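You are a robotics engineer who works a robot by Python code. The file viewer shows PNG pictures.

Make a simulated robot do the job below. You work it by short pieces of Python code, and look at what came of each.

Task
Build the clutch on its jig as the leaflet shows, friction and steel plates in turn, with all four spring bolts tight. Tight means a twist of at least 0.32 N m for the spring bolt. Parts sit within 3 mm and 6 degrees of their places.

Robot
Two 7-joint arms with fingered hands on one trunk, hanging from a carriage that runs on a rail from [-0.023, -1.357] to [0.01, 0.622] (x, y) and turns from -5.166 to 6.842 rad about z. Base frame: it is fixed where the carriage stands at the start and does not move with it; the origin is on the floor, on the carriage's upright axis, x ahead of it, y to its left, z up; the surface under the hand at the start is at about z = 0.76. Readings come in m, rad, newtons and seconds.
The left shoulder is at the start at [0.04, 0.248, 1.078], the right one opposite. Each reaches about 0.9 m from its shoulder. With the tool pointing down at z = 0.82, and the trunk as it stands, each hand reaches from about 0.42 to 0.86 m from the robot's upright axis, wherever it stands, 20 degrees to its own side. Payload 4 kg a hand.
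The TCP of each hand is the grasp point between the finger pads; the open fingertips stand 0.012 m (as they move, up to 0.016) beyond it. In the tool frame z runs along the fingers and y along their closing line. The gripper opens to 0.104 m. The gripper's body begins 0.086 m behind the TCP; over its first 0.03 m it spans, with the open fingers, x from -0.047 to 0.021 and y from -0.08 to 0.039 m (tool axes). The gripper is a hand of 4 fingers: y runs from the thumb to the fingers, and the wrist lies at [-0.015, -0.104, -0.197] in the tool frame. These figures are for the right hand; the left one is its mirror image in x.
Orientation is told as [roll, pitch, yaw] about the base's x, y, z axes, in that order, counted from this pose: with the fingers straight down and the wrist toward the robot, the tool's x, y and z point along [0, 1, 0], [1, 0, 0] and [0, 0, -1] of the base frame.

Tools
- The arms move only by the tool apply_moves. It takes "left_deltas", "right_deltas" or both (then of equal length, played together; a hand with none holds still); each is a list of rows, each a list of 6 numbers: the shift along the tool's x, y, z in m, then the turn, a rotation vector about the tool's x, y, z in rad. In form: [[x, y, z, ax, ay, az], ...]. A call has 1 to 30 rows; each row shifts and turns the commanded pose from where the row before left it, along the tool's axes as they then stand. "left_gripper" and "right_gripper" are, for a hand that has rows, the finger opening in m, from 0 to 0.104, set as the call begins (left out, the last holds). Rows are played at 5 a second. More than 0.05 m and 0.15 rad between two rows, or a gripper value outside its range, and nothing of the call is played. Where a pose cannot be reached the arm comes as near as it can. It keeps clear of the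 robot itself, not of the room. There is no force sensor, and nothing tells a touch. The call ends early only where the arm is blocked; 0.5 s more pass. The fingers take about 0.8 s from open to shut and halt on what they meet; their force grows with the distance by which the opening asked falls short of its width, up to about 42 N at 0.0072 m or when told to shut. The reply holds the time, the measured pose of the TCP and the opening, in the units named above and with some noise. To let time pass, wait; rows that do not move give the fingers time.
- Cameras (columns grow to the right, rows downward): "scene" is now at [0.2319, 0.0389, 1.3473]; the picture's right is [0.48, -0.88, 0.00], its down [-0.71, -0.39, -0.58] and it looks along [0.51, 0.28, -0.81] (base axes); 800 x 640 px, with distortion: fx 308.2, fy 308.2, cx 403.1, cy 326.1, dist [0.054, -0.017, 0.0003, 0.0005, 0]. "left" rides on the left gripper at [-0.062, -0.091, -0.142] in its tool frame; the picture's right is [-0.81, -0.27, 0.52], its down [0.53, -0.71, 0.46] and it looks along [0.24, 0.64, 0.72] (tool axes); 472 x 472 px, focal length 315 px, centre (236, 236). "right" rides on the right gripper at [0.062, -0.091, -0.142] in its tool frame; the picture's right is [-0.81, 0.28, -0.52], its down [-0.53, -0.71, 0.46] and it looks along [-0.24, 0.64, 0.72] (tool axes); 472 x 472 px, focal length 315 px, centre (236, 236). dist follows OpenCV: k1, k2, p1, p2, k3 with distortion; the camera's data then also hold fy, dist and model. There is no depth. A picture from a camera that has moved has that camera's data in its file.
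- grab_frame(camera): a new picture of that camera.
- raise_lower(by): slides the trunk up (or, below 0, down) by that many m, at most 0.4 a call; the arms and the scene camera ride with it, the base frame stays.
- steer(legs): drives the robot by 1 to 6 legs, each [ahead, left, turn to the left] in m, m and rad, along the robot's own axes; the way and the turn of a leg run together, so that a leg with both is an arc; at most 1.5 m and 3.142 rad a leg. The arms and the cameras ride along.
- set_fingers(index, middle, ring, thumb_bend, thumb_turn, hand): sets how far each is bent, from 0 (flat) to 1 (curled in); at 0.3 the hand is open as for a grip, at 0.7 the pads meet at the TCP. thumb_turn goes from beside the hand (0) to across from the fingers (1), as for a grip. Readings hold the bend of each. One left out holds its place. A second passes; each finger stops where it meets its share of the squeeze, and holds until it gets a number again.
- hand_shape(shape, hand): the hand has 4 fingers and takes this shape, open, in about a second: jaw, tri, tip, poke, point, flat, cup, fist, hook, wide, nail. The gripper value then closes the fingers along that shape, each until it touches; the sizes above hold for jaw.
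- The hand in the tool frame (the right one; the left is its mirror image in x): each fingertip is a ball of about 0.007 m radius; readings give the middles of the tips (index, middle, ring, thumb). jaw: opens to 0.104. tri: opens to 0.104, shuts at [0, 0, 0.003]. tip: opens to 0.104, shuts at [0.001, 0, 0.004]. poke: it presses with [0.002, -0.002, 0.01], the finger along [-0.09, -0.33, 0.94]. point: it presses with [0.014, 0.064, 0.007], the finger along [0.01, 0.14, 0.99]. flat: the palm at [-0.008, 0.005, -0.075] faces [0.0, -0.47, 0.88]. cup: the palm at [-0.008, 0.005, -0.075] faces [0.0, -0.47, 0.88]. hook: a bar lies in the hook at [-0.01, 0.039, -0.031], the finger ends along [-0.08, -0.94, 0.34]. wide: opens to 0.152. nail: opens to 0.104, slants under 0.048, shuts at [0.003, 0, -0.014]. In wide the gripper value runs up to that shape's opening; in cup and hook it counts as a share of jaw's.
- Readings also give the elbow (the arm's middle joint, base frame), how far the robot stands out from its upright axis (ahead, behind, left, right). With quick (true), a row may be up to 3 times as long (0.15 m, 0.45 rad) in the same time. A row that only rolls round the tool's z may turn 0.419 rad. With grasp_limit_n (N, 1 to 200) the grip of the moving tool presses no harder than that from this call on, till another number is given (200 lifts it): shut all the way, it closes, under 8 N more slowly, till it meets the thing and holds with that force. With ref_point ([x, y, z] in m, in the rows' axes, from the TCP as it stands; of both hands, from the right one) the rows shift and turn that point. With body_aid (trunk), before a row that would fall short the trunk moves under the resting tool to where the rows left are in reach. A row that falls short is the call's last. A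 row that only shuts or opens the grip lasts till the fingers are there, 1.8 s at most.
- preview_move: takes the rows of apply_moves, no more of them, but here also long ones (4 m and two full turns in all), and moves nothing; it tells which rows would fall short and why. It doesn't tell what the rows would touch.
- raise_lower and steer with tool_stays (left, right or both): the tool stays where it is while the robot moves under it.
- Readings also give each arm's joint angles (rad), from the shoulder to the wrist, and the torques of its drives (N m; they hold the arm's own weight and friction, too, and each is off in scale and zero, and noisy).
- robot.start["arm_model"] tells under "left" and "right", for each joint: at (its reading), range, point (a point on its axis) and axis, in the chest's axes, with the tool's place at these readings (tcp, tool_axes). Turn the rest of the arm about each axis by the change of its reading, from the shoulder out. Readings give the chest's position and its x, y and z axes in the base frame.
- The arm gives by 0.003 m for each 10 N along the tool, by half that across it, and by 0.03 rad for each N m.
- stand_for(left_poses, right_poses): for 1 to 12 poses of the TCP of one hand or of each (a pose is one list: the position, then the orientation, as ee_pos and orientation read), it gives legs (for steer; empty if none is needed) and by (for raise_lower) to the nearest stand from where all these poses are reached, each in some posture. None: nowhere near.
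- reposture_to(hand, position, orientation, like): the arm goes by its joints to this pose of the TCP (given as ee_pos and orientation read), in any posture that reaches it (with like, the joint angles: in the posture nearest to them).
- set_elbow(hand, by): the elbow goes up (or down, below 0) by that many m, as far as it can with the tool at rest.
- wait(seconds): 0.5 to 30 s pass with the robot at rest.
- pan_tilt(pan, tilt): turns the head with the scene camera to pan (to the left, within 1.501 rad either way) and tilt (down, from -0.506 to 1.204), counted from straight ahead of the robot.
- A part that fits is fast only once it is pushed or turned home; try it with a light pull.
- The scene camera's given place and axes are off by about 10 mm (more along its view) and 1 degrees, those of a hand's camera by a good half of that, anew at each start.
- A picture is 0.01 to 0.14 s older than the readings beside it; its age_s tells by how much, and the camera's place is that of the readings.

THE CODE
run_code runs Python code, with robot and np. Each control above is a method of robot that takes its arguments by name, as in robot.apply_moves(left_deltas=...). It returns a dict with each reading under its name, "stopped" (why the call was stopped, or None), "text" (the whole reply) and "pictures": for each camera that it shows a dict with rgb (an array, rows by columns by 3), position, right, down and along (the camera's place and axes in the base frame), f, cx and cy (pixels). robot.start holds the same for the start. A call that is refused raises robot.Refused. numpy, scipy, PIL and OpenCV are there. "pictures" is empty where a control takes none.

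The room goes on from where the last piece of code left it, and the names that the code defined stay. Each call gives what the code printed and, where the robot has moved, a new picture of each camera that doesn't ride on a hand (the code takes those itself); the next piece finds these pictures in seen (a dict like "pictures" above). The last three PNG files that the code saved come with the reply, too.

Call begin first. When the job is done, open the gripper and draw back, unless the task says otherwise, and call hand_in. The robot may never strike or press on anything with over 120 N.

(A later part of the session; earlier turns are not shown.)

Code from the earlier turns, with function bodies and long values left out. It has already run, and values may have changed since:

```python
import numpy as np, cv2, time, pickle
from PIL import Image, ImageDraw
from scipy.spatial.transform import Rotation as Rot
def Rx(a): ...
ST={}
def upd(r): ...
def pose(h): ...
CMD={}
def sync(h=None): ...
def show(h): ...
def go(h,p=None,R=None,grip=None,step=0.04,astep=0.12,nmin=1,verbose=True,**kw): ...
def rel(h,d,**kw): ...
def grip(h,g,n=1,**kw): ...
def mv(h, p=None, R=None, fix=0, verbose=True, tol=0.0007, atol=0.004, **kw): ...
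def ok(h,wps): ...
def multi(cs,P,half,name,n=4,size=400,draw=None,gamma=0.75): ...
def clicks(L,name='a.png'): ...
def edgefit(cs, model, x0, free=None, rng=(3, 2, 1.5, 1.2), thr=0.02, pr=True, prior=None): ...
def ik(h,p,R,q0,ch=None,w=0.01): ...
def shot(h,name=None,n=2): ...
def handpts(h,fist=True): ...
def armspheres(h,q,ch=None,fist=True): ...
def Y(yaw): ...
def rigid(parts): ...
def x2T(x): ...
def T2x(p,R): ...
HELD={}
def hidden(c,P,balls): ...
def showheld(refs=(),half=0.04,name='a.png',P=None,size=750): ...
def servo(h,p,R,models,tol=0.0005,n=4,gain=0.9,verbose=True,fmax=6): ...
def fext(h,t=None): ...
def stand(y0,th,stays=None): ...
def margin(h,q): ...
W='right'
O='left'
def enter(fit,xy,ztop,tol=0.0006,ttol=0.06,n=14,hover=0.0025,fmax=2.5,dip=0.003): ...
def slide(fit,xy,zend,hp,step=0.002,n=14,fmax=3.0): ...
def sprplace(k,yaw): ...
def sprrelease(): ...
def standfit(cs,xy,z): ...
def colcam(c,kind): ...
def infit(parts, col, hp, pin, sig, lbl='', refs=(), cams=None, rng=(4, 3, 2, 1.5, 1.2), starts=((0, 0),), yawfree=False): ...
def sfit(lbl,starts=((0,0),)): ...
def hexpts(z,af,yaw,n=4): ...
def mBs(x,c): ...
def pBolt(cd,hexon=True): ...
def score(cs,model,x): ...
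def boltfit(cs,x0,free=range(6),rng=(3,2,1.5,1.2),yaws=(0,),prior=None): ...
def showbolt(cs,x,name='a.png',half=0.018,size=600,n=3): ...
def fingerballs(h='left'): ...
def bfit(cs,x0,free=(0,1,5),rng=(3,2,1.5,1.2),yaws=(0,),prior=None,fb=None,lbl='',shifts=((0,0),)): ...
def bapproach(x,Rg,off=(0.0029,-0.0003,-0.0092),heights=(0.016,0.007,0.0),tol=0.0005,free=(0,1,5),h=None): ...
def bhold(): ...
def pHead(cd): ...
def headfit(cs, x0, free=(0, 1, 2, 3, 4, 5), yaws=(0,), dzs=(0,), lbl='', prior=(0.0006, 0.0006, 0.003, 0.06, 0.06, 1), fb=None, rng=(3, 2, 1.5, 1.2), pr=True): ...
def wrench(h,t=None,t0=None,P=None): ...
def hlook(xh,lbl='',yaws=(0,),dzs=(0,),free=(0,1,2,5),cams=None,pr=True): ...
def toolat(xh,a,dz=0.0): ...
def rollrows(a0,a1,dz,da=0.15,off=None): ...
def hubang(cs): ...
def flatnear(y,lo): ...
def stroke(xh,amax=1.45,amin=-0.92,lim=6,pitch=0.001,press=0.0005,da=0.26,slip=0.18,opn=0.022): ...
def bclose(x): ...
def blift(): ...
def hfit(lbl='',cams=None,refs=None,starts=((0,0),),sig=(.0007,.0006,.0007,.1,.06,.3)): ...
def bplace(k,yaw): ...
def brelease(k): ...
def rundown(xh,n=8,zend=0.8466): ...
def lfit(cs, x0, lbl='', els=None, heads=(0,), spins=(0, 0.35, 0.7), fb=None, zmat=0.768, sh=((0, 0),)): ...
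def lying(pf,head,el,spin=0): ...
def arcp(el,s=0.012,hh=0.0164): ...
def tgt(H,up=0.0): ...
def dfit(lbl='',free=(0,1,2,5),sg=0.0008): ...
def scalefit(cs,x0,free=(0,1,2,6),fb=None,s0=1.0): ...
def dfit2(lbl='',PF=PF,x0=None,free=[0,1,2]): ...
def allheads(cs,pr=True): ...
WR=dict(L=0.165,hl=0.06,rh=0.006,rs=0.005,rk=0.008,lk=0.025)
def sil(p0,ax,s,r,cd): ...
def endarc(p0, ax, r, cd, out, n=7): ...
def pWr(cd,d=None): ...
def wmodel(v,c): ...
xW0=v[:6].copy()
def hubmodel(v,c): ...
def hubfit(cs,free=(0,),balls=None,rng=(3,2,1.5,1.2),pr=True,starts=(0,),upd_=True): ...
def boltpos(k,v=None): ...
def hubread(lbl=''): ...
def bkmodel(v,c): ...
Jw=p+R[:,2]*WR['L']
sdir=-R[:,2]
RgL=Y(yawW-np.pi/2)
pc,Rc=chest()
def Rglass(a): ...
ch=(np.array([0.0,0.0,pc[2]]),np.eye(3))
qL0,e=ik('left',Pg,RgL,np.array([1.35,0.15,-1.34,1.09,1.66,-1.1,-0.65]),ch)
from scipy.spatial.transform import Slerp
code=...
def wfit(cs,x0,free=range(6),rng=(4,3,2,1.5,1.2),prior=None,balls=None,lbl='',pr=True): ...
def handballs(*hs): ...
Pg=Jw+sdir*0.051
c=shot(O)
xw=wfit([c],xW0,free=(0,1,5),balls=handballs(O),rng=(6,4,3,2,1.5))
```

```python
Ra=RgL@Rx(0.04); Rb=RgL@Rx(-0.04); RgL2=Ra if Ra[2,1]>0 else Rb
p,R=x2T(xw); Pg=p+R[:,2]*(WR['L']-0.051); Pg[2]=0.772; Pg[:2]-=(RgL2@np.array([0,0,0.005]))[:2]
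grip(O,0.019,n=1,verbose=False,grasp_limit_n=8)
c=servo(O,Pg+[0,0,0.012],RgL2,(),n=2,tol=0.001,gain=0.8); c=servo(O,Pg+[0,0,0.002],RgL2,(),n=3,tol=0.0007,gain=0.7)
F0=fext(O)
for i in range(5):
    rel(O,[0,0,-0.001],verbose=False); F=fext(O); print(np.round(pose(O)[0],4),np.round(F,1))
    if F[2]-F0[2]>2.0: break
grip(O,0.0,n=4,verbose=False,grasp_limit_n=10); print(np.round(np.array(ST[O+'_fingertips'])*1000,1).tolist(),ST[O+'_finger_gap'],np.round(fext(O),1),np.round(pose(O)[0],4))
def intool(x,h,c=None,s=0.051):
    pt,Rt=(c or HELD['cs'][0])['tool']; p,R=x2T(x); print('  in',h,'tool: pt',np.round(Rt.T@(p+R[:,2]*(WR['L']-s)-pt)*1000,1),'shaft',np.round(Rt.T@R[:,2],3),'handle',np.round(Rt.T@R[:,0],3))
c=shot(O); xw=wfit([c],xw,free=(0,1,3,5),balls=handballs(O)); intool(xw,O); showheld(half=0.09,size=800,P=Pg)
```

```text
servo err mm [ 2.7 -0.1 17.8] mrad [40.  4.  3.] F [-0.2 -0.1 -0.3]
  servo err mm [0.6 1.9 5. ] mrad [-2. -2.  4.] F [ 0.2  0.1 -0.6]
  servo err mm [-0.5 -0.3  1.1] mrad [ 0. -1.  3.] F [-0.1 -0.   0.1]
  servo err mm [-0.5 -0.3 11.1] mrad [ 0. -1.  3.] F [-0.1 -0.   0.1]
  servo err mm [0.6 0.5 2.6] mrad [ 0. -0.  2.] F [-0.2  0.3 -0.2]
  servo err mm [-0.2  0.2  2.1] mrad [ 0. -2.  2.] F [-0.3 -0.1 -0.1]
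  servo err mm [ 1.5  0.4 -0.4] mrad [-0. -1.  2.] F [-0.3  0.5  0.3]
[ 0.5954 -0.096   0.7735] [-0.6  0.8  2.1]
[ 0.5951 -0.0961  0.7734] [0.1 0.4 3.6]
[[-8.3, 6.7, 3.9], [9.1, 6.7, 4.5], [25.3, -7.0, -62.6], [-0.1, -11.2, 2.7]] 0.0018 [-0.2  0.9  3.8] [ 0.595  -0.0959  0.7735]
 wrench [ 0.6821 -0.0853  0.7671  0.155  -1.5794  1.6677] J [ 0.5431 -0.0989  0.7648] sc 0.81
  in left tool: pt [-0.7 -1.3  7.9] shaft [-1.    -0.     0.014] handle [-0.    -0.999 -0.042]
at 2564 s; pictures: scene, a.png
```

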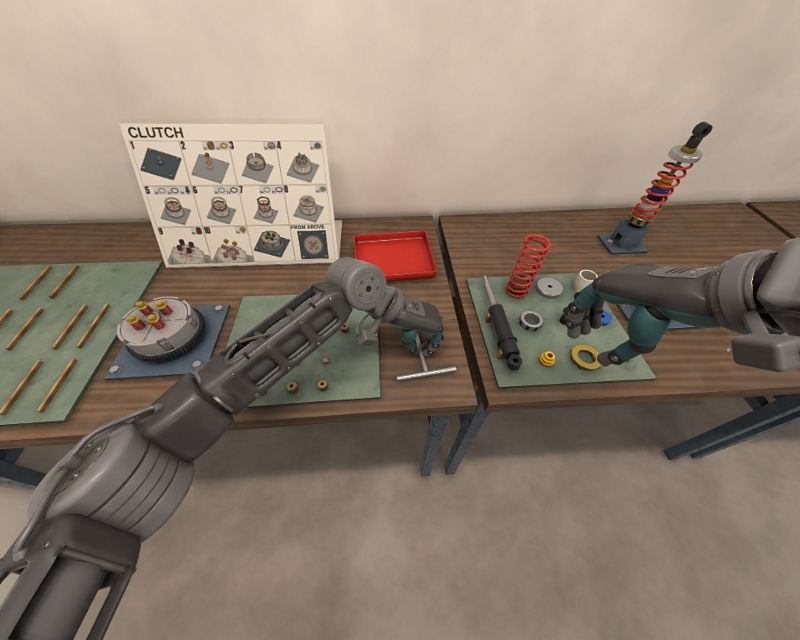

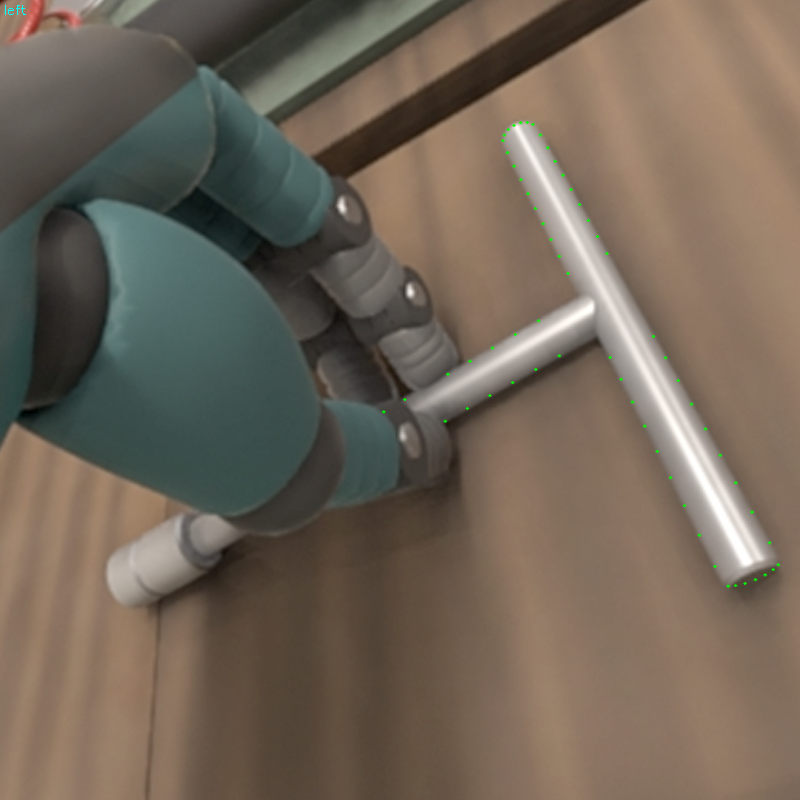

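```python
code='''
def wheld(h,lbl='',cams=None,s=0.051,free=range(6),prior=(.003,.003,.003,.05,.05,.1)):
    cs=[shot(k) for k in (cams or (h,))]; pt,Rt=cs[0]['tool']; x0=T2x(pt+Rt@HELD['T'][0],Rt@HELD['T'][1])
    x=wfit(cs,x0,free=free,balls=handballs(O,W),lbl=lbl,prior=prior); p,R=x2T(x); HELD['T']=(Rt.T@(p-pt),Rt.T@R); intool(x,h,s=s); return x
def wset(x,c): pt,Rt=c['tool']; p,R=x2T(x); HELD['T']=(Rt.T@(p-pt),Rt.T@R)
def ftips(h): return np.round(np.array(ST[h+'_fingertips'])*1000,1).tolist()
'''
open('/workdir/runs/start0/lib31.py','a').write(code); exec(code)
wset(xw,c); xWrest=xw.copy(); sync(O)
for dz in (0.003,0.004,0.0):
    rel(O,[0,0,dz],step=0.002,verbose=False) if dz else upd(robot.wait(seconds=2.0))
    xw=wheld(O,'lift'); print('  ',ftips(O),np.round(fext(O),1))
showheld(half=0.09,size=800,P=Pg)
```

```text
lift wrench [ 0.6812 -0.0864  0.7642  0.152  -1.5738  1.6765] J [ 0.5421 -0.0998  0.7627] sc 0.89
  in left tool: pt [-0.3 -0.1 10.6] shaft [-1.    -0.001  0.008] handle [ 0.001 -1.    -0.03 ]
   [[-8.3, 6.7, 3.9], [9.1, 6.7, 4.5], [24.6, -5.5, -64.5], [-0.1, -11.2, 2.7]] [0.5 1.1 1.6]
lift wrench [ 0.6807 -0.0871  0.7618  0.1533 -1.5565  1.6724] J [ 0.5417 -0.1008  0.7628] sc 0.88
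  in left tool: pt [-0.5 -0.  16.2] shaft [-1.     0.001 -0.008] handle [-0.    -0.999 -0.036]
   [[-9.4, 5.4, 4.0], [8.7, 5.4, 3.4], [24.2, -4.6, -63.0], [-0.1, -4.7, 2.5]] [-0.4  0.7  2.2]
lift wrench [ 0.6807 -0.0871  0.7617  0.1527 -1.5547  1.6691] J [ 0.5417 -0.1008  0.7629] sc 0.89
  in left tool: pt [-0.6 -0.1 16.1] shaft [-1.     0.001 -0.01 ] handle [-0.    -0.999 -0.039]
   [[-7.7, 5.2, 3.8], [8.7, 5.4, 3.4], [24.9, -5.5, -62.3], [-0.1, -4.7, 2.5]] [-0.3 -0.1  2.2]
at 2568 s; pictures: scene, a.png
```

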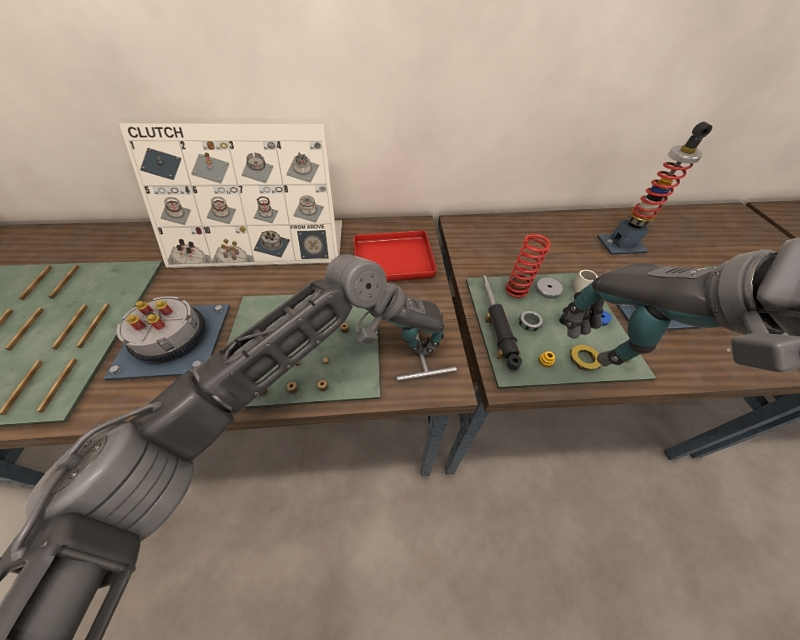

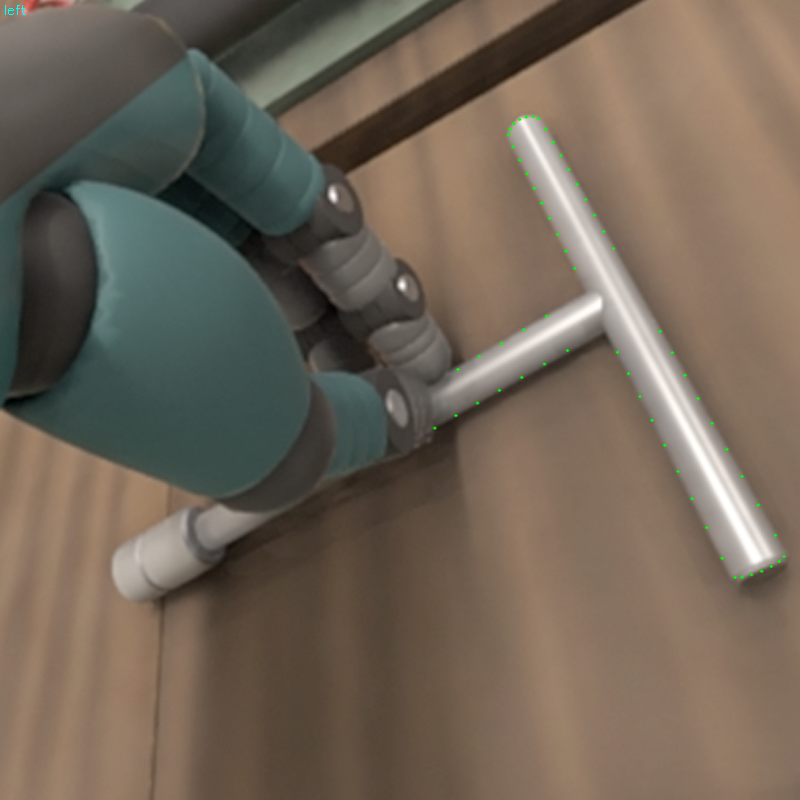

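```python
sync(O); grip(O,0.025,n=1,verbose=False); rel(O,[0,0,0.03],verbose=False)
upd(robot.hand_shape(shape='nail',hand=O)); grip(O,0.021,n=2,verbose=False,grasp_limit_n=6); print(ftips(O))
c=shot(O); xw=wfit([c],xWrest,free=(0,1,3),balls=handballs(O)); p,R=x2T(xw); sdir=-R[:,2]; RgL=Y(np.arctan2(sdir[1],sdir[0])-np.pi/2)
tp=np.array(ST[O+'_fingertips']); 
Pg=p+R[:,2]*(WR['L']-0.045); Pg[2]=0.7538; Pg-=RgL@np.array([-0.003,0,0])
c=servo(O,Pg+[0,0,0.014],RgL,(),n=2,tol=0.001,gain=0.85); c=servo(O,Pg+[0,0,0.0025],RgL,(),n=4,tol=0.0007,gain=0.7)
F0=fext(O)
for i in range(6):
    rel(O,[0,0,-0.001],verbose=False); F=fext(O); print(np.round(pose(O)[0],4),np.round(F,1))
    if F[2]-F0[2]>1.8: break
grip(O,0.0,n=4,verbose=False,grasp_limit_n=8); print(ftips(O),ST[O+'_finger_gap'],np.round(fext(O),1),np.round(pose(O)[0],4))
c=shot(O); xw=wfit([c],xw,free=(0,1,3),balls=handballs(O)); intool(xw,O,s=0.045); wset(xw,c); showheld(half=0.09,size=800,P=Pg)
```

```text
[[-2.4, 17.0, -14.7], [8.8, -3.9, -47.9], [25.4, -6.6, -55.5], [-2.7, -17.1, -16.4]]
 wrench [ 0.6811 -0.0862  0.7671  0.1453 -1.5794  1.6677] J [ 0.542  -0.099   0.7649] sc 0.56
  servo err mm [ 3.3 -0.6 40.1] mrad [-38.  -5.   6.] F [-0.   0.1  0.2]
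  servo err mm [ 0.7 -0.   5.9] mrad [-9.  2. -1.] F [-0.5 -0.1  0.2]
  servo err mm [ 0.7 -0.   0.7] mrad [ 6.  1. -2.] F [-0.3 -0.2 -0.2]
  servo err mm [ 0.7 -0.  12.2] mrad [ 6.  1. -2.] F [-0.3 -0.2 -0.2]
  servo err mm [-0.4 -0.5  4.2] mrad [ 0.  2. -0.] F [-0.5  0.2  0.1]
  servo err mm [-0.8  0.6  1. ] mrad [-0.  2. -1.] F [-0.5  0.7  0.7]
  servo err mm [ 0.4 -0.5  1.1] mrad [-1.  1. -1.] F [ 0.2 -0.3 -1. ]
  servo err mm [0.8 0.3 1.4] mrad [-0.  2. -1.] F [-0.5  0.6  0.6]
[ 0.5901 -0.0947  0.7568] [-0.1  0.1  0.1]
[ 0.5913 -0.0938  0.7543] [-0.4 -0.  -0. ]
[ 0.5915 -0.0939  0.7543] [-0.1  0.1 -0.1]
[ 0.5899 -0.0958  0.7529] [-0.3  0.4  0.5]
[ 0.5901 -0.0956  0.7525] [ 0.1 -0.9  1.6]
[ 0.5919 -0.0956  0.7521] [-0.6 -0.3  3.6]
[[-4.0, 7.6, -15.1], [9.2, -3.5, -49.3], [25.3, -7.3, -58.8], [-3.3, -12.2, -15.4]] 0.0068 [ 0.2 -0.7  2.8] [ 0.5908 -0.0955  0.7528]
 wrench [ 0.6803 -0.0847  0.7671  0.156  -1.5794  1.6677] J [ 0.5413 -0.0984  0.7648] sc 0.82
  in left tool: pt [ -4.5  -1.8 -13. ] shaft [-1.     0.008  0.017] handle [-0.008 -1.    -0.004]
at 2581 s; pictures: scene, a.png
```

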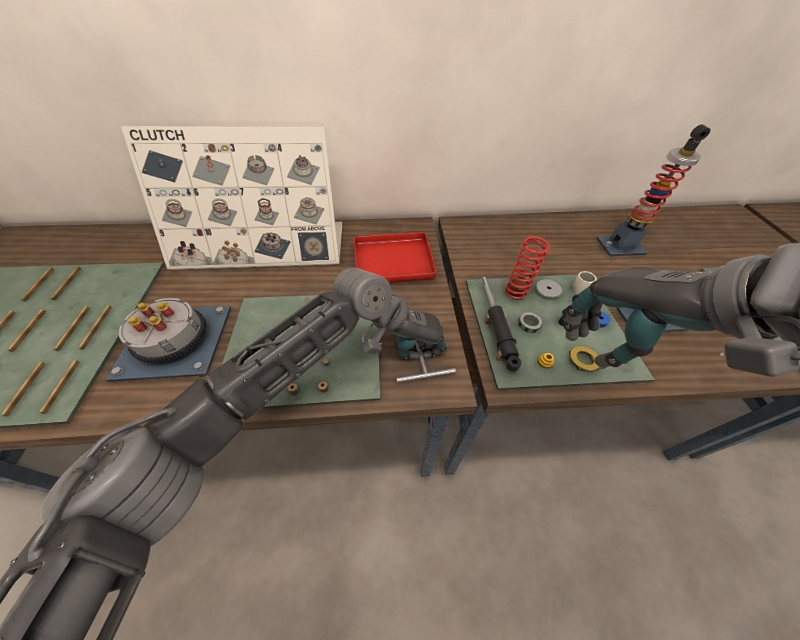

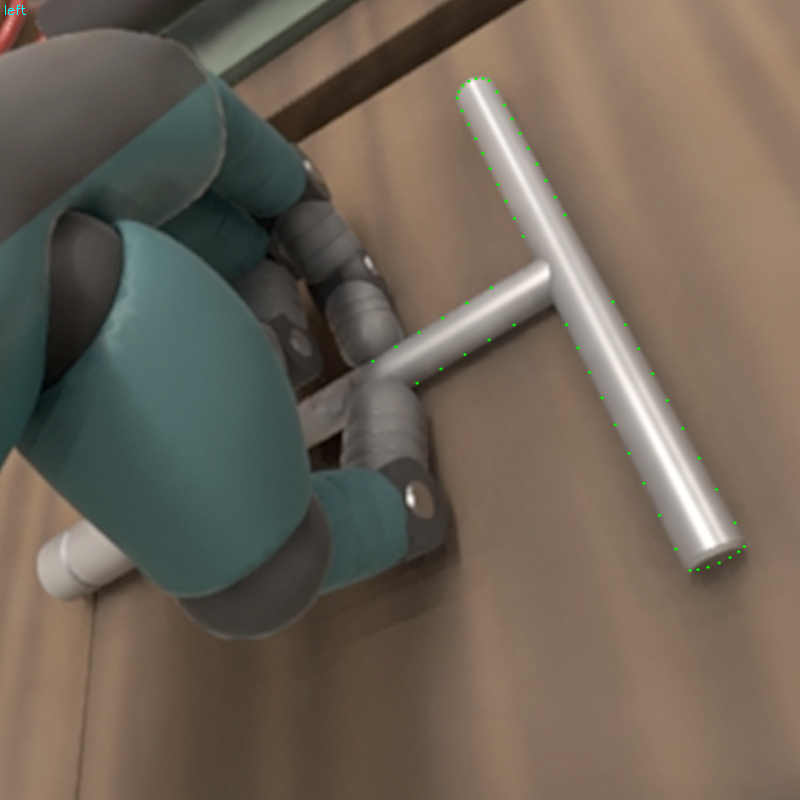

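```python
sync(O)
for dz in (0.003,0.004,0.005,0.0):
    rel(O,[0,0,dz],step=0.002,verbose=False) if dz else upd(robot.wait(seconds=2.0))
    xw=wheld(O,'lift',s=0.045); print('  ',ftips(O),np.round(fext(O),1))
showheld(half=0.09,size=800,P=Pg)
```

```text
lift wrench [ 0.6806 -0.0858  0.7648  0.1474 -1.5729  1.6709] J [ 0.5415 -0.0989  0.7635] sc 0.83
  in left tool: pt [ -4.2  -0.7 -10.3] shaft [-1.     0.002  0.011] handle [-0.002 -1.     0.007]
   [[-3.9, 6.8, -14.1], [9.1, -3.4, -56.6], [24.7, -5.3, -64.7], [-2.4, -12.3, -14.5]] [ 0.4 -0.2  0.1]
lift wrench [ 0.6818 -0.0859  0.7679  0.1587 -1.6245  1.6916] J [ 0.543  -0.0995  0.7593] sc 0.21
  in left tool: pt [-2.5  0.5 -6.3] shaft [-0.998  0.005  0.062] handle [-0.003 -1.     0.023]
   [[-5.4, 7.2, -14.2], [9.0, -2.9, -59.1], [24.8, -4.1, -64.9], [-2.4, -12.3, -14.5]] [-0.  -0.7 -2.4]
lift wrench [ 0.6798 -0.0867  0.7763  0.1318 -1.627   1.8051] J [ 0.5408 -0.0979  0.7677] sc 0.21
  in left tool: pt [-2.6 -0.7 -8. ] shaft [-0.998 -0.011  0.063] handle [ 0.02  -0.988  0.152]
   [[-5.4, 7.2, -14.2], [9.0, -2.9, -59.1], [24.8, -4.1, -64.9], [-2.4, -12.3, -14.5]] [ 0.3 -0.6 -2.2]
lift wrench [ 0.6804 -0.0873  0.7772  0.1199 -1.6337  1.8599] J [ 0.5413 -0.0975  0.7678] sc 0.31
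  in left tool: pt [-2.1 -0.6 -8.7] shaft [-0.997 -0.018  0.069] handle [ 0.033 -0.976  0.213]
   [[-5.4, 7.2, -14.2], [9.0, -2.9, -59.1], [24.8, -4.1, -64.9], [-2.4, -12.3, -14.5]] [ 0.1 -0.1 -1.7]
at 2586 s; pictures: scene, a.png
```

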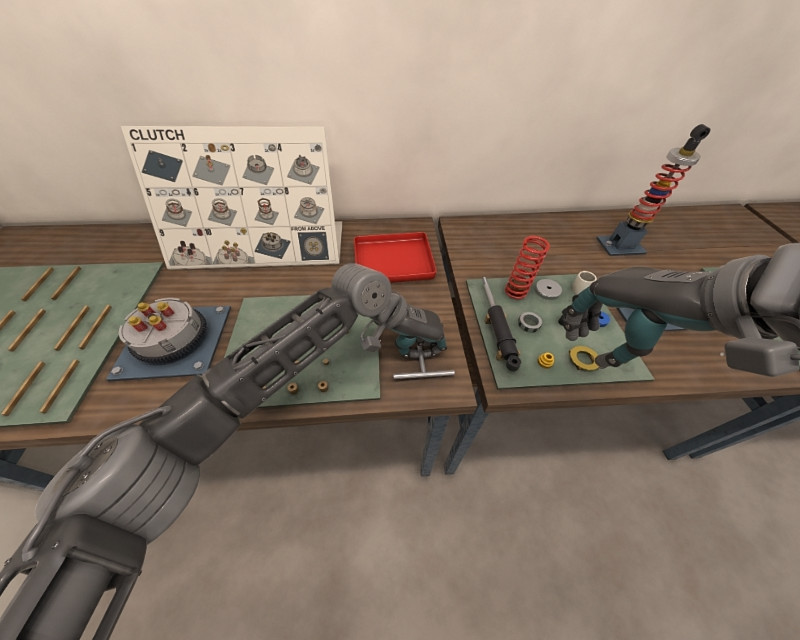

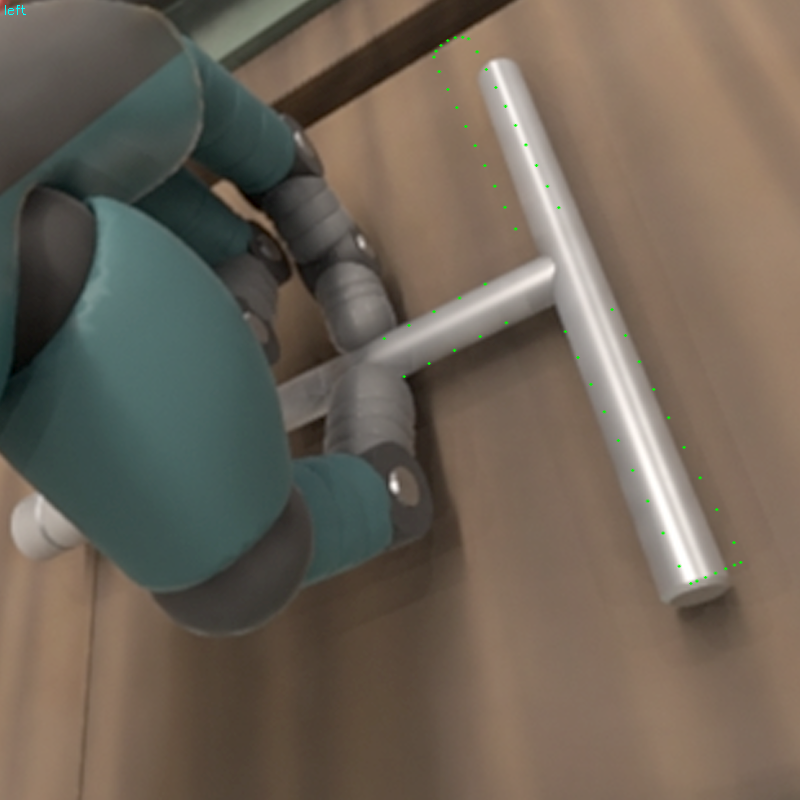

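```python
code='''
def wsearch(h,cams=None,s=0.045,rots=((0,0,0),),lbl='',T0=None,balls=None):
    cs=[shot(k) for k in (cams or (h,))]; pt,Rt=cs[0]['tool']; best=None; p0,R0_=T0 or HELD['T']; pin=p0+R0_[:,2]*(WR['L']-s); balls=balls or handballs(O,W)
    for rv in rots:
        R=Rot.from_rotvec(rv).as_matrix()@R0_; x0=T2x(pt+Rt@(pin-R[:,2]*(WR['L']-s)),Rt@R)
        x=wfit(cs,x0,balls=balls,pr=False,rng=(6,4,3,2,1.5,1.2))
        if best is None or HELD['sc']>best[0]: best=(HELD['sc'],x,HELD['cs'])
    HELD['sc'],x,HELD['cs']=best; HELD['x']=x; wset(x,cs[0]); p,R=x2T(x); print(lbl,'wrench',np.round(x,4),'J',np.round(p+R[:,2]*WR['L'],4),'sc %.2f'%HELD['sc']); intool(x,h,s=s); return x
'''
open('/workdir/runs/start0/lib31.py','a').write(code); exec(code)
Rn_=np.array([[0,0,-1.],[-1,0,0],[0,1,0]]); print(np.linalg.det(Rn_)); T0=(np.array([-0.004,-0.001,-0.0115])-Rn_[:,2]*(WR['L']-0.045),Rn_)
xw=wsearch(O,rots=[(0,b,a) for a in (-0.12,0.12) for b in (-0.05,0.05)],T0=T0); showheld(half=0.09,size=800,P=Pg)
```

```text
1.0
 wrench [ 0.6752 -0.0966  0.801   0.0317 -1.902   1.7964] J [ 0.5431 -0.0988  0.7555] sc 0.60
  in left tool: pt [-2.9  3.2 -8. ] shaft [-0.942 -0.071  0.327] handle [ 0.141 -0.971  0.195]
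at 2586 s; pictures: a.png
```

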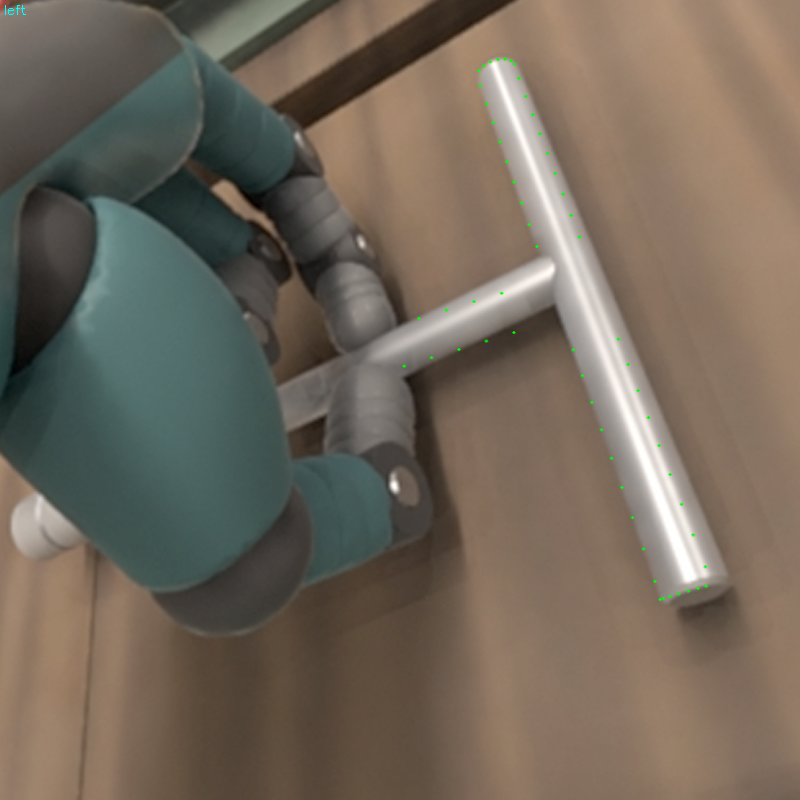

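```python
Pv=np.array([0.50,-0.15,0.87]); print(ok(W,[(Pv+[-0.03,-0.05,0.08],Y(0.7)),(Pv,Y(0.7))])); mv(W,Pv+[-0.03,-0.05,0.08],Y(0.7),verbose=False); mv(W,Pv,Y(0.7))
cL,cR=shot(O),shot(W); multi([(O,cL),(W,cR)],[0.59,-0.095,0.775],0.10,'a.png',n=2,size=950); print(ftips(O),np.round(fext(O),1))
```

```text
True
right p [ 0.5023 -0.1472  0.8722] o [-0.003 -0.002  0.704] gap 0.0266 err mm [2.3 2.8 2.2] mrad [-1. -3.  4.] t 2588.9
[[-3.9, 5.5, -14.1], [9.0, -2.9, -59.1], [24.8, -4.1, -64.9], [-2.9, -12.2, -14.6]] [ 0.   0.  -1.5]
at 2589 s; pictures: scene, a.png
```

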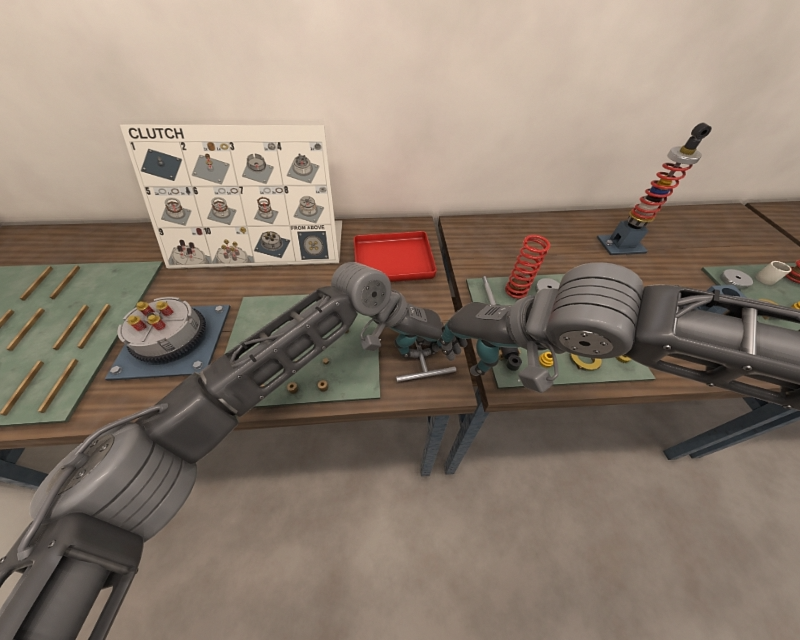

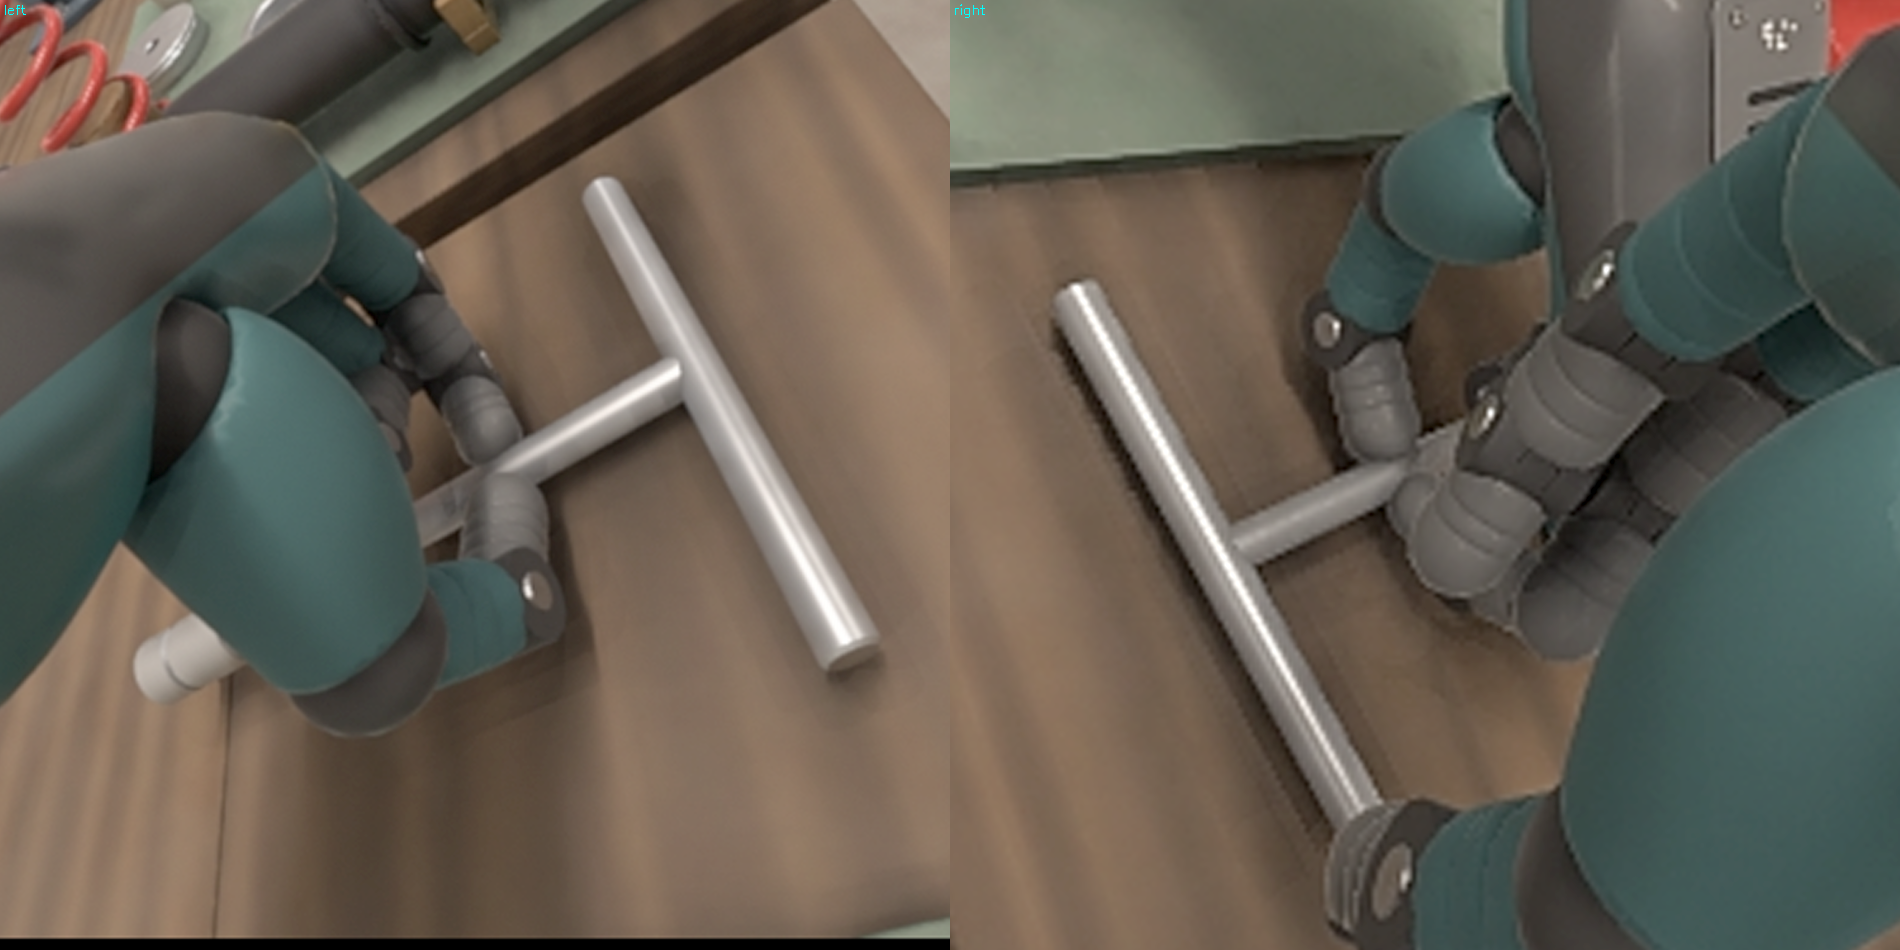

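```python
E1=clicks([(850,655),(1076,292)],'a.png'); Jc=clicks([(695,372),(1222,560)],'a.png')
pt,Rt=cL['tool']; pinw=pt+Rt@np.array([-0.0035,-0.002,-0.0105]); z=Jc-pinw; z/=np.linalg.norm(z); xx=E1-Jc; xx-=z*(xx@z); xx/=np.linalg.norm(xx)
x0=T2x(Jc-z*WR['L'],np.stack([xx,np.cross(z,xx),z],1)); xw=wfit([cL,cR],x0,balls=handballs(O,W),rng=(6,4,3,2,1.5,1.2)); wset(xw,cL); intool(xw,O,s=0.045); showheld(half=0.10,size=900,P=[0.59,-0.095,0.775]); print(pose(O)[0])
```

```text
[ 0.5325 -0.0386  0.7717] res 0.6
[ 0.5402 -0.0979  0.7684] res 1.0
 wrench [ 0.6773 -0.0816  0.7807  0.1858 -1.6353  1.6681] J [ 0.5389 -0.0974  0.7702] sc 0.84
  in left tool: pt [ -4.7  -2.7 -11.4] shaft [-0.997  0.021  0.077] handle [-0.023 -1.    -0.016]
[ 0.589  -0.0942  0.7616]
at 2589 s; pictures: a.png
```

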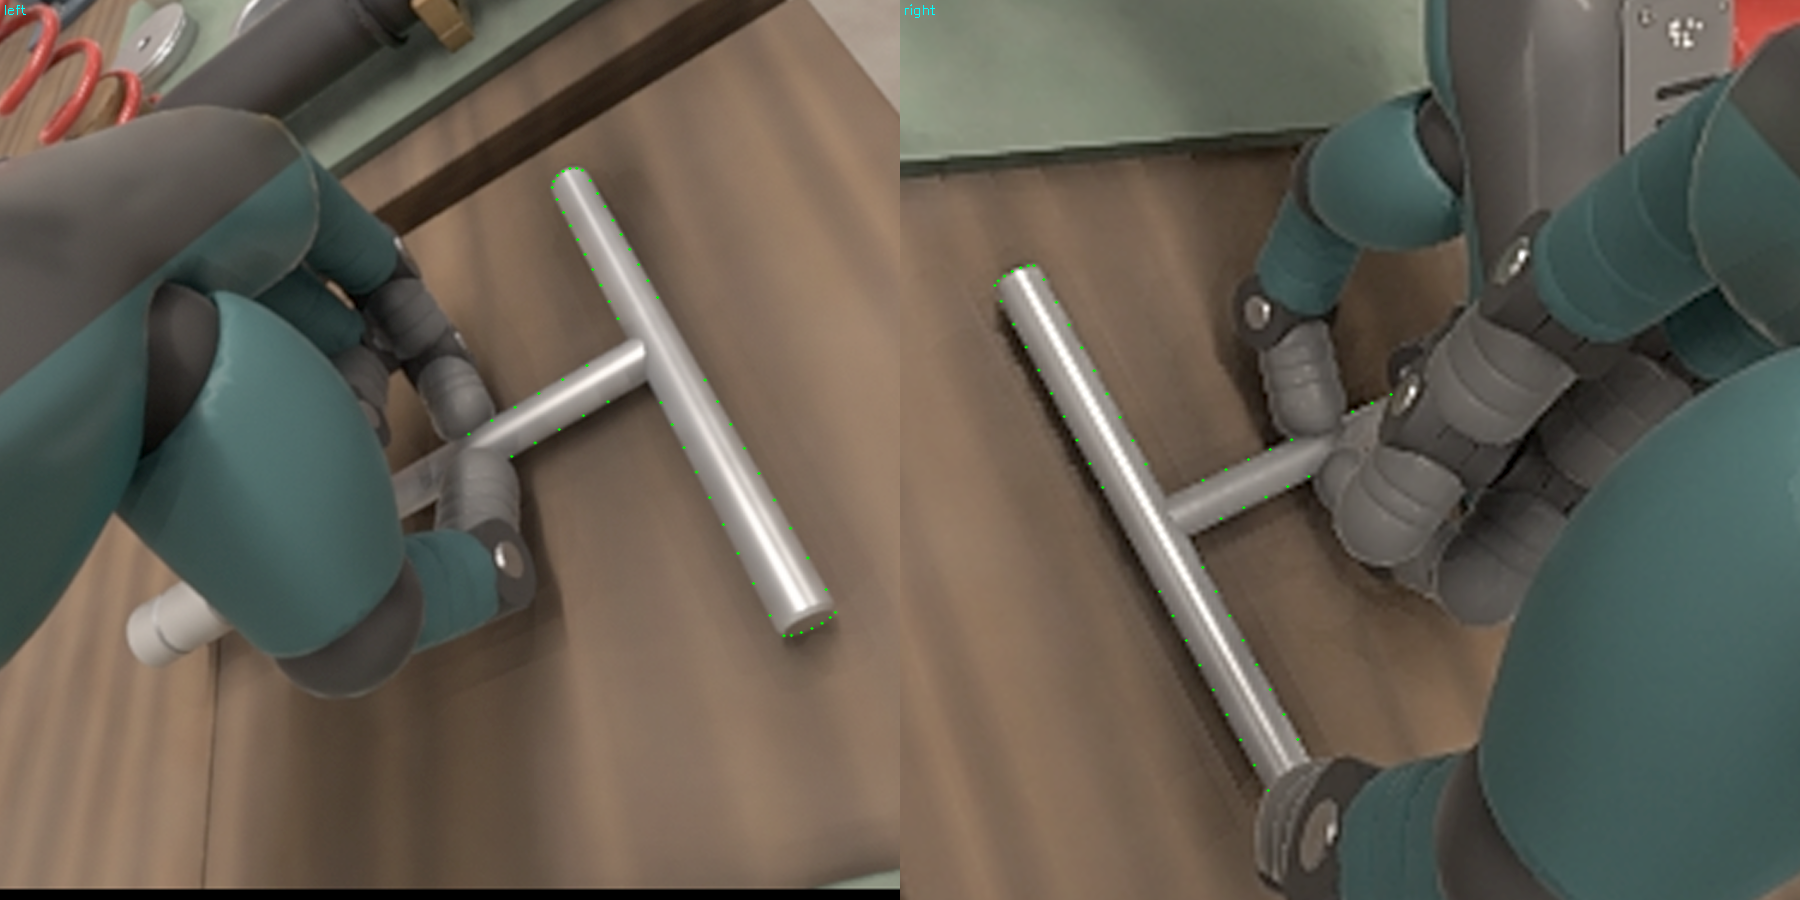

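```python
mv(W,[0.48,-0.2,0.97],Y(0.7),verbose=False)
aG=-1.8; RG=Rglass(aG); PH=np.array([0.61,0.08,0.893]); sync(O); Rs=CMD[O][1].copy(); sl=Slerp([0,1],Rot.from_matrix([Rs,RG]))
rel(O,[0,0,0.04],step=0.008,verbose=False); xw=wheld(O,'up',s=0.045); P0=np.array([0.61,0.08,0.805])
wps=[(P0,Rs)]
for s in (0.2,0.4,0.6,0.8,1.0):
    R=sl(s).as_matrix(); dip=-(R[:,0][2]); wps.append((np.array([0.61,0.08,0.805+0.088*dip+0.012*np.sin(np.pi*s)]),R))
print(ok(O,wps))
for p_,R_ in wps:
    q,e=ik(O,p_,R_,np.array(ST[O+'_joint angles'])); X,r=armspheres(O,q,fist=False); T=HELD['T']; ends=np.array([[0,0,0],[0.06,0,0.14],[-0.06,0,0.14]])@T[1].T+T[0]
    print(np.round(p_,3),np.round(R_[:,0],2),np.round((X[:,2]-r)[:8].min(),3),np.round((p_+ends@R_.T)[:,2],3))
go(O,P0,Rs,step=0.012,verbose=False); xw=wheld(O,'over mat',s=0.045); print(ftips(O),np.round(fext(O),1))
go(O,*wps[1],step=0.008,astep=0.04,verbose=False); xw=wheld(O,'0.2',s=0.045); print(ftips(O),np.round(fext(O),1)); showheld(half=0.09,size=800,P=pose(O)[0])
```

```text
up wrench [ 0.6783 -0.0792  0.8209  0.1915 -1.6256  1.6517] J [ 0.5398 -0.0956  0.8117] sc 0.80
  in left tool: pt [ -5.   -3.7 -12.4] shaft [-0.997  0.026  0.067] handle [-0.028 -0.999 -0.036]
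True
[0.61  0.08  0.805] [ 1.    0.09 -0.  ] 0.813 [0.824 0.817 0.812]
[0.61  0.08  0.837] [ 0.93  0.25 -0.28] 0.852 [0.828 0.852 0.867]
[0.61  0.08  0.866] [ 0.76  0.32 -0.56] 0.869 [0.829 0.888 0.913]
[0.61  0.08  0.886] [ 0.53  0.3  -0.79] 0.873 [0.824 0.918 0.943]
[0.61  0.08  0.895] [ 0.26  0.19 -0.95] 0.849 [0.815 0.937 0.953]
[0.61  0.08  0.893] [-0. -0. -1.] 0.808 [0.804 0.945 0.941]
over mat wrench [ 0.6988  0.095   0.8243  0.1819 -1.6292  1.7196] J [0.5603 0.0796 0.8148] sc 0.23
  in left tool: pt [ -3.9  -4.  -12.7] shaft [-0.997  0.02   0.071] handle [-0.017 -0.999  0.036]
[[-4.0, 7.5, -13.9], [9.0, -2.9, -59.1], [24.8, -4.1, -64.9], [-2.9, -12.2, -14.6]] [ 0.2 -0.2 -1.9]
0.2 wrench [ 0.6964  0.1073  0.8272  0.3215 -1.2876  1.8275] J [0.5649 0.0744 0.8609] sc 0.66
  in left tool: pt [ -4.9  -3.5 -12.1] shaft [-0.999 -0.02   0.036] handle [ 0.014 -0.987 -0.163]
[[-4.2, 6.2, -13.2], [9.0, -2.9, -59.1], [24.8, -4.1, -64.9], [-2.9, -12.2, -14.6]] [ 0.1 -0.4 -1.7]
at 2597 s; pictures: scene, a.png
```

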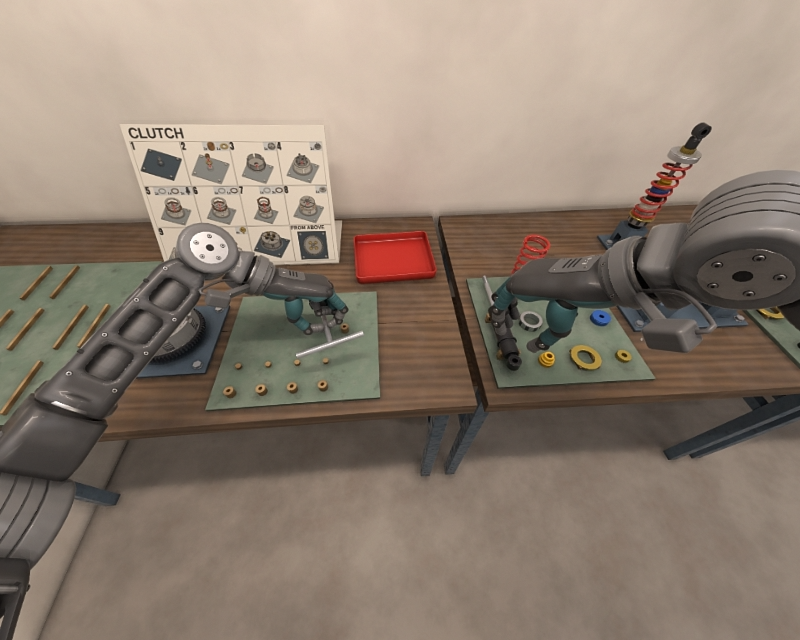

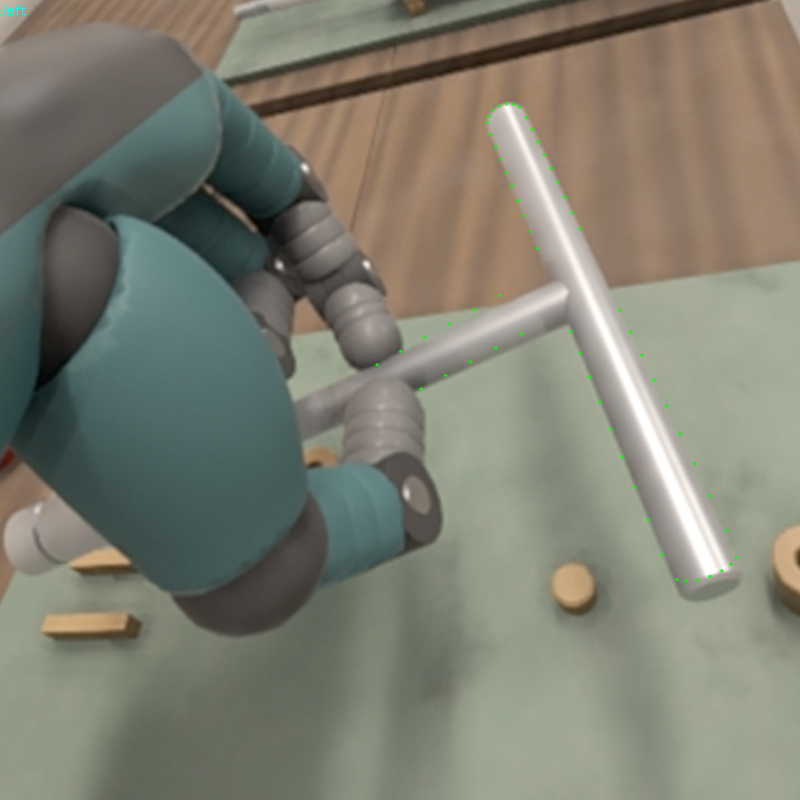

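```python
ims=[]
for w_ in wps[2:]:
    go(O,*w_,step=0.008,astep=0.04,verbose=False); ims.append((O,shot(O))); print(ftips(O),np.round(fext(O),1))
    if ST[O+'_finger_gap']<0.001 and abs(ST[O+'_fingertips'][0][1]-ST[O+'_fingertips'][3][1])<0.014: print('lost?'); break
Image.fromarray(np.hstack([c['rgb'] for _,c in ims])).save('a.png'); show(O)
```

```text
[[-4.2, 6.2, -13.2], [9.0, -2.9, -59.1], [24.8, -4.1, -64.9], [-2.9, -12.2, -14.6]] [ 0.6 -0.1 -1.3]
[[-4.2, 6.2, -13.2], [9.0, -2.9, -59.1], [24.8, -4.1, -64.9], [-2.9, -12.2, -14.6]] [ 0.3 -0.5 -1.8]
[[-4.2, 6.2, -13.2], [9.0, -2.9, -59.1], [24.8, -4.1, -64.9], [-2.9, -12.2, -14.6]] [ 0.5 -0.6 -1.4]
[[-4.2, 6.2, -13.2], [9.0, -2.9, -59.1], [24.8, -4.1, -64.9], [-2.2, -12.4, -14.2]] [ 0.2  0.5 -1.4]
left p [0.6089 0.08   0.8946] o [-1.571 -0.003 -0.228] gap 0.003 err mm [-1.1 -0.   1.6] mrad [-1. -3.  1.] t 2606.8
at 2607 s; pictures: scene, a.png
```

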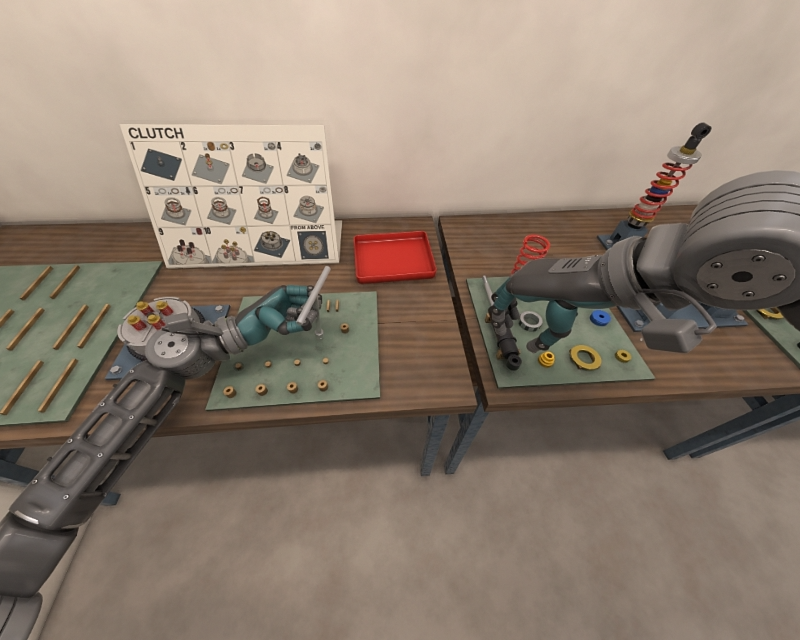

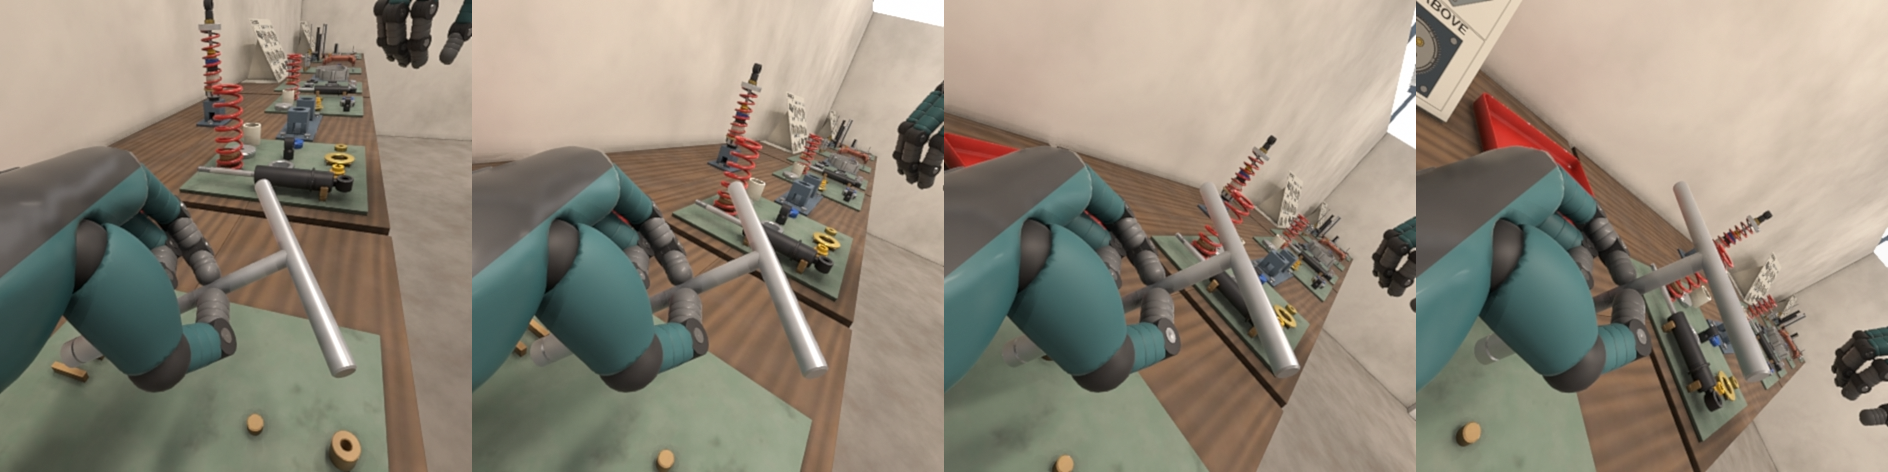

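```python
grip(W,0.04,n=1,verbose=False,grasp_limit_n=8)
pt,Rt=pose(O); Jg=pt+Rt@(HELD['T'][0]+HELD['T'][1][:,2]*WR['L']); print(Jg)
yr=aG+np.pi; print(ok(W,[(Jg+[-0.03,-0.08,0.07],Y(yr)),(Jg+[0,0,0.05],Y(yr)),(Jg,Y(yr))]))
mv(W,Jg+[-0.03,-0.08,0.07],Y(yr),verbose=False); mv(W,Jg+[-0.01,0,0.045],Y(yr),step=0.02)
xw=wsearch(O,cams=(O,W),rots=[(c_,b,a) for a in (-0.06,0.06) for b in (-0.05,0.05) for c_ in (-0.12,0.05)]); showheld(half=0.10,size=900,P=Jg-[0,0,0.04])
```

```text
[0.6066 0.0908 0.9446]
True
right p [0.6006 0.0906 0.9902] o [ 0.    -0.001  1.337] gap 0.0364 err mm [ 4.  -0.2  0.6] mrad [ 1. -0. -5.] t 2611.0
 wrench [ 0.6098  0.102   0.8037  0.0866 -0.0164  2.7453] J [0.6075 0.0899 0.9429] sc 0.44
  in left tool: pt [ -4.4  -4.6 -13. ] shaft [-0.996  0.008  0.086] handle [-0.022 -0.986 -0.165]
at 2611 s; pictures: scene, a.png
```

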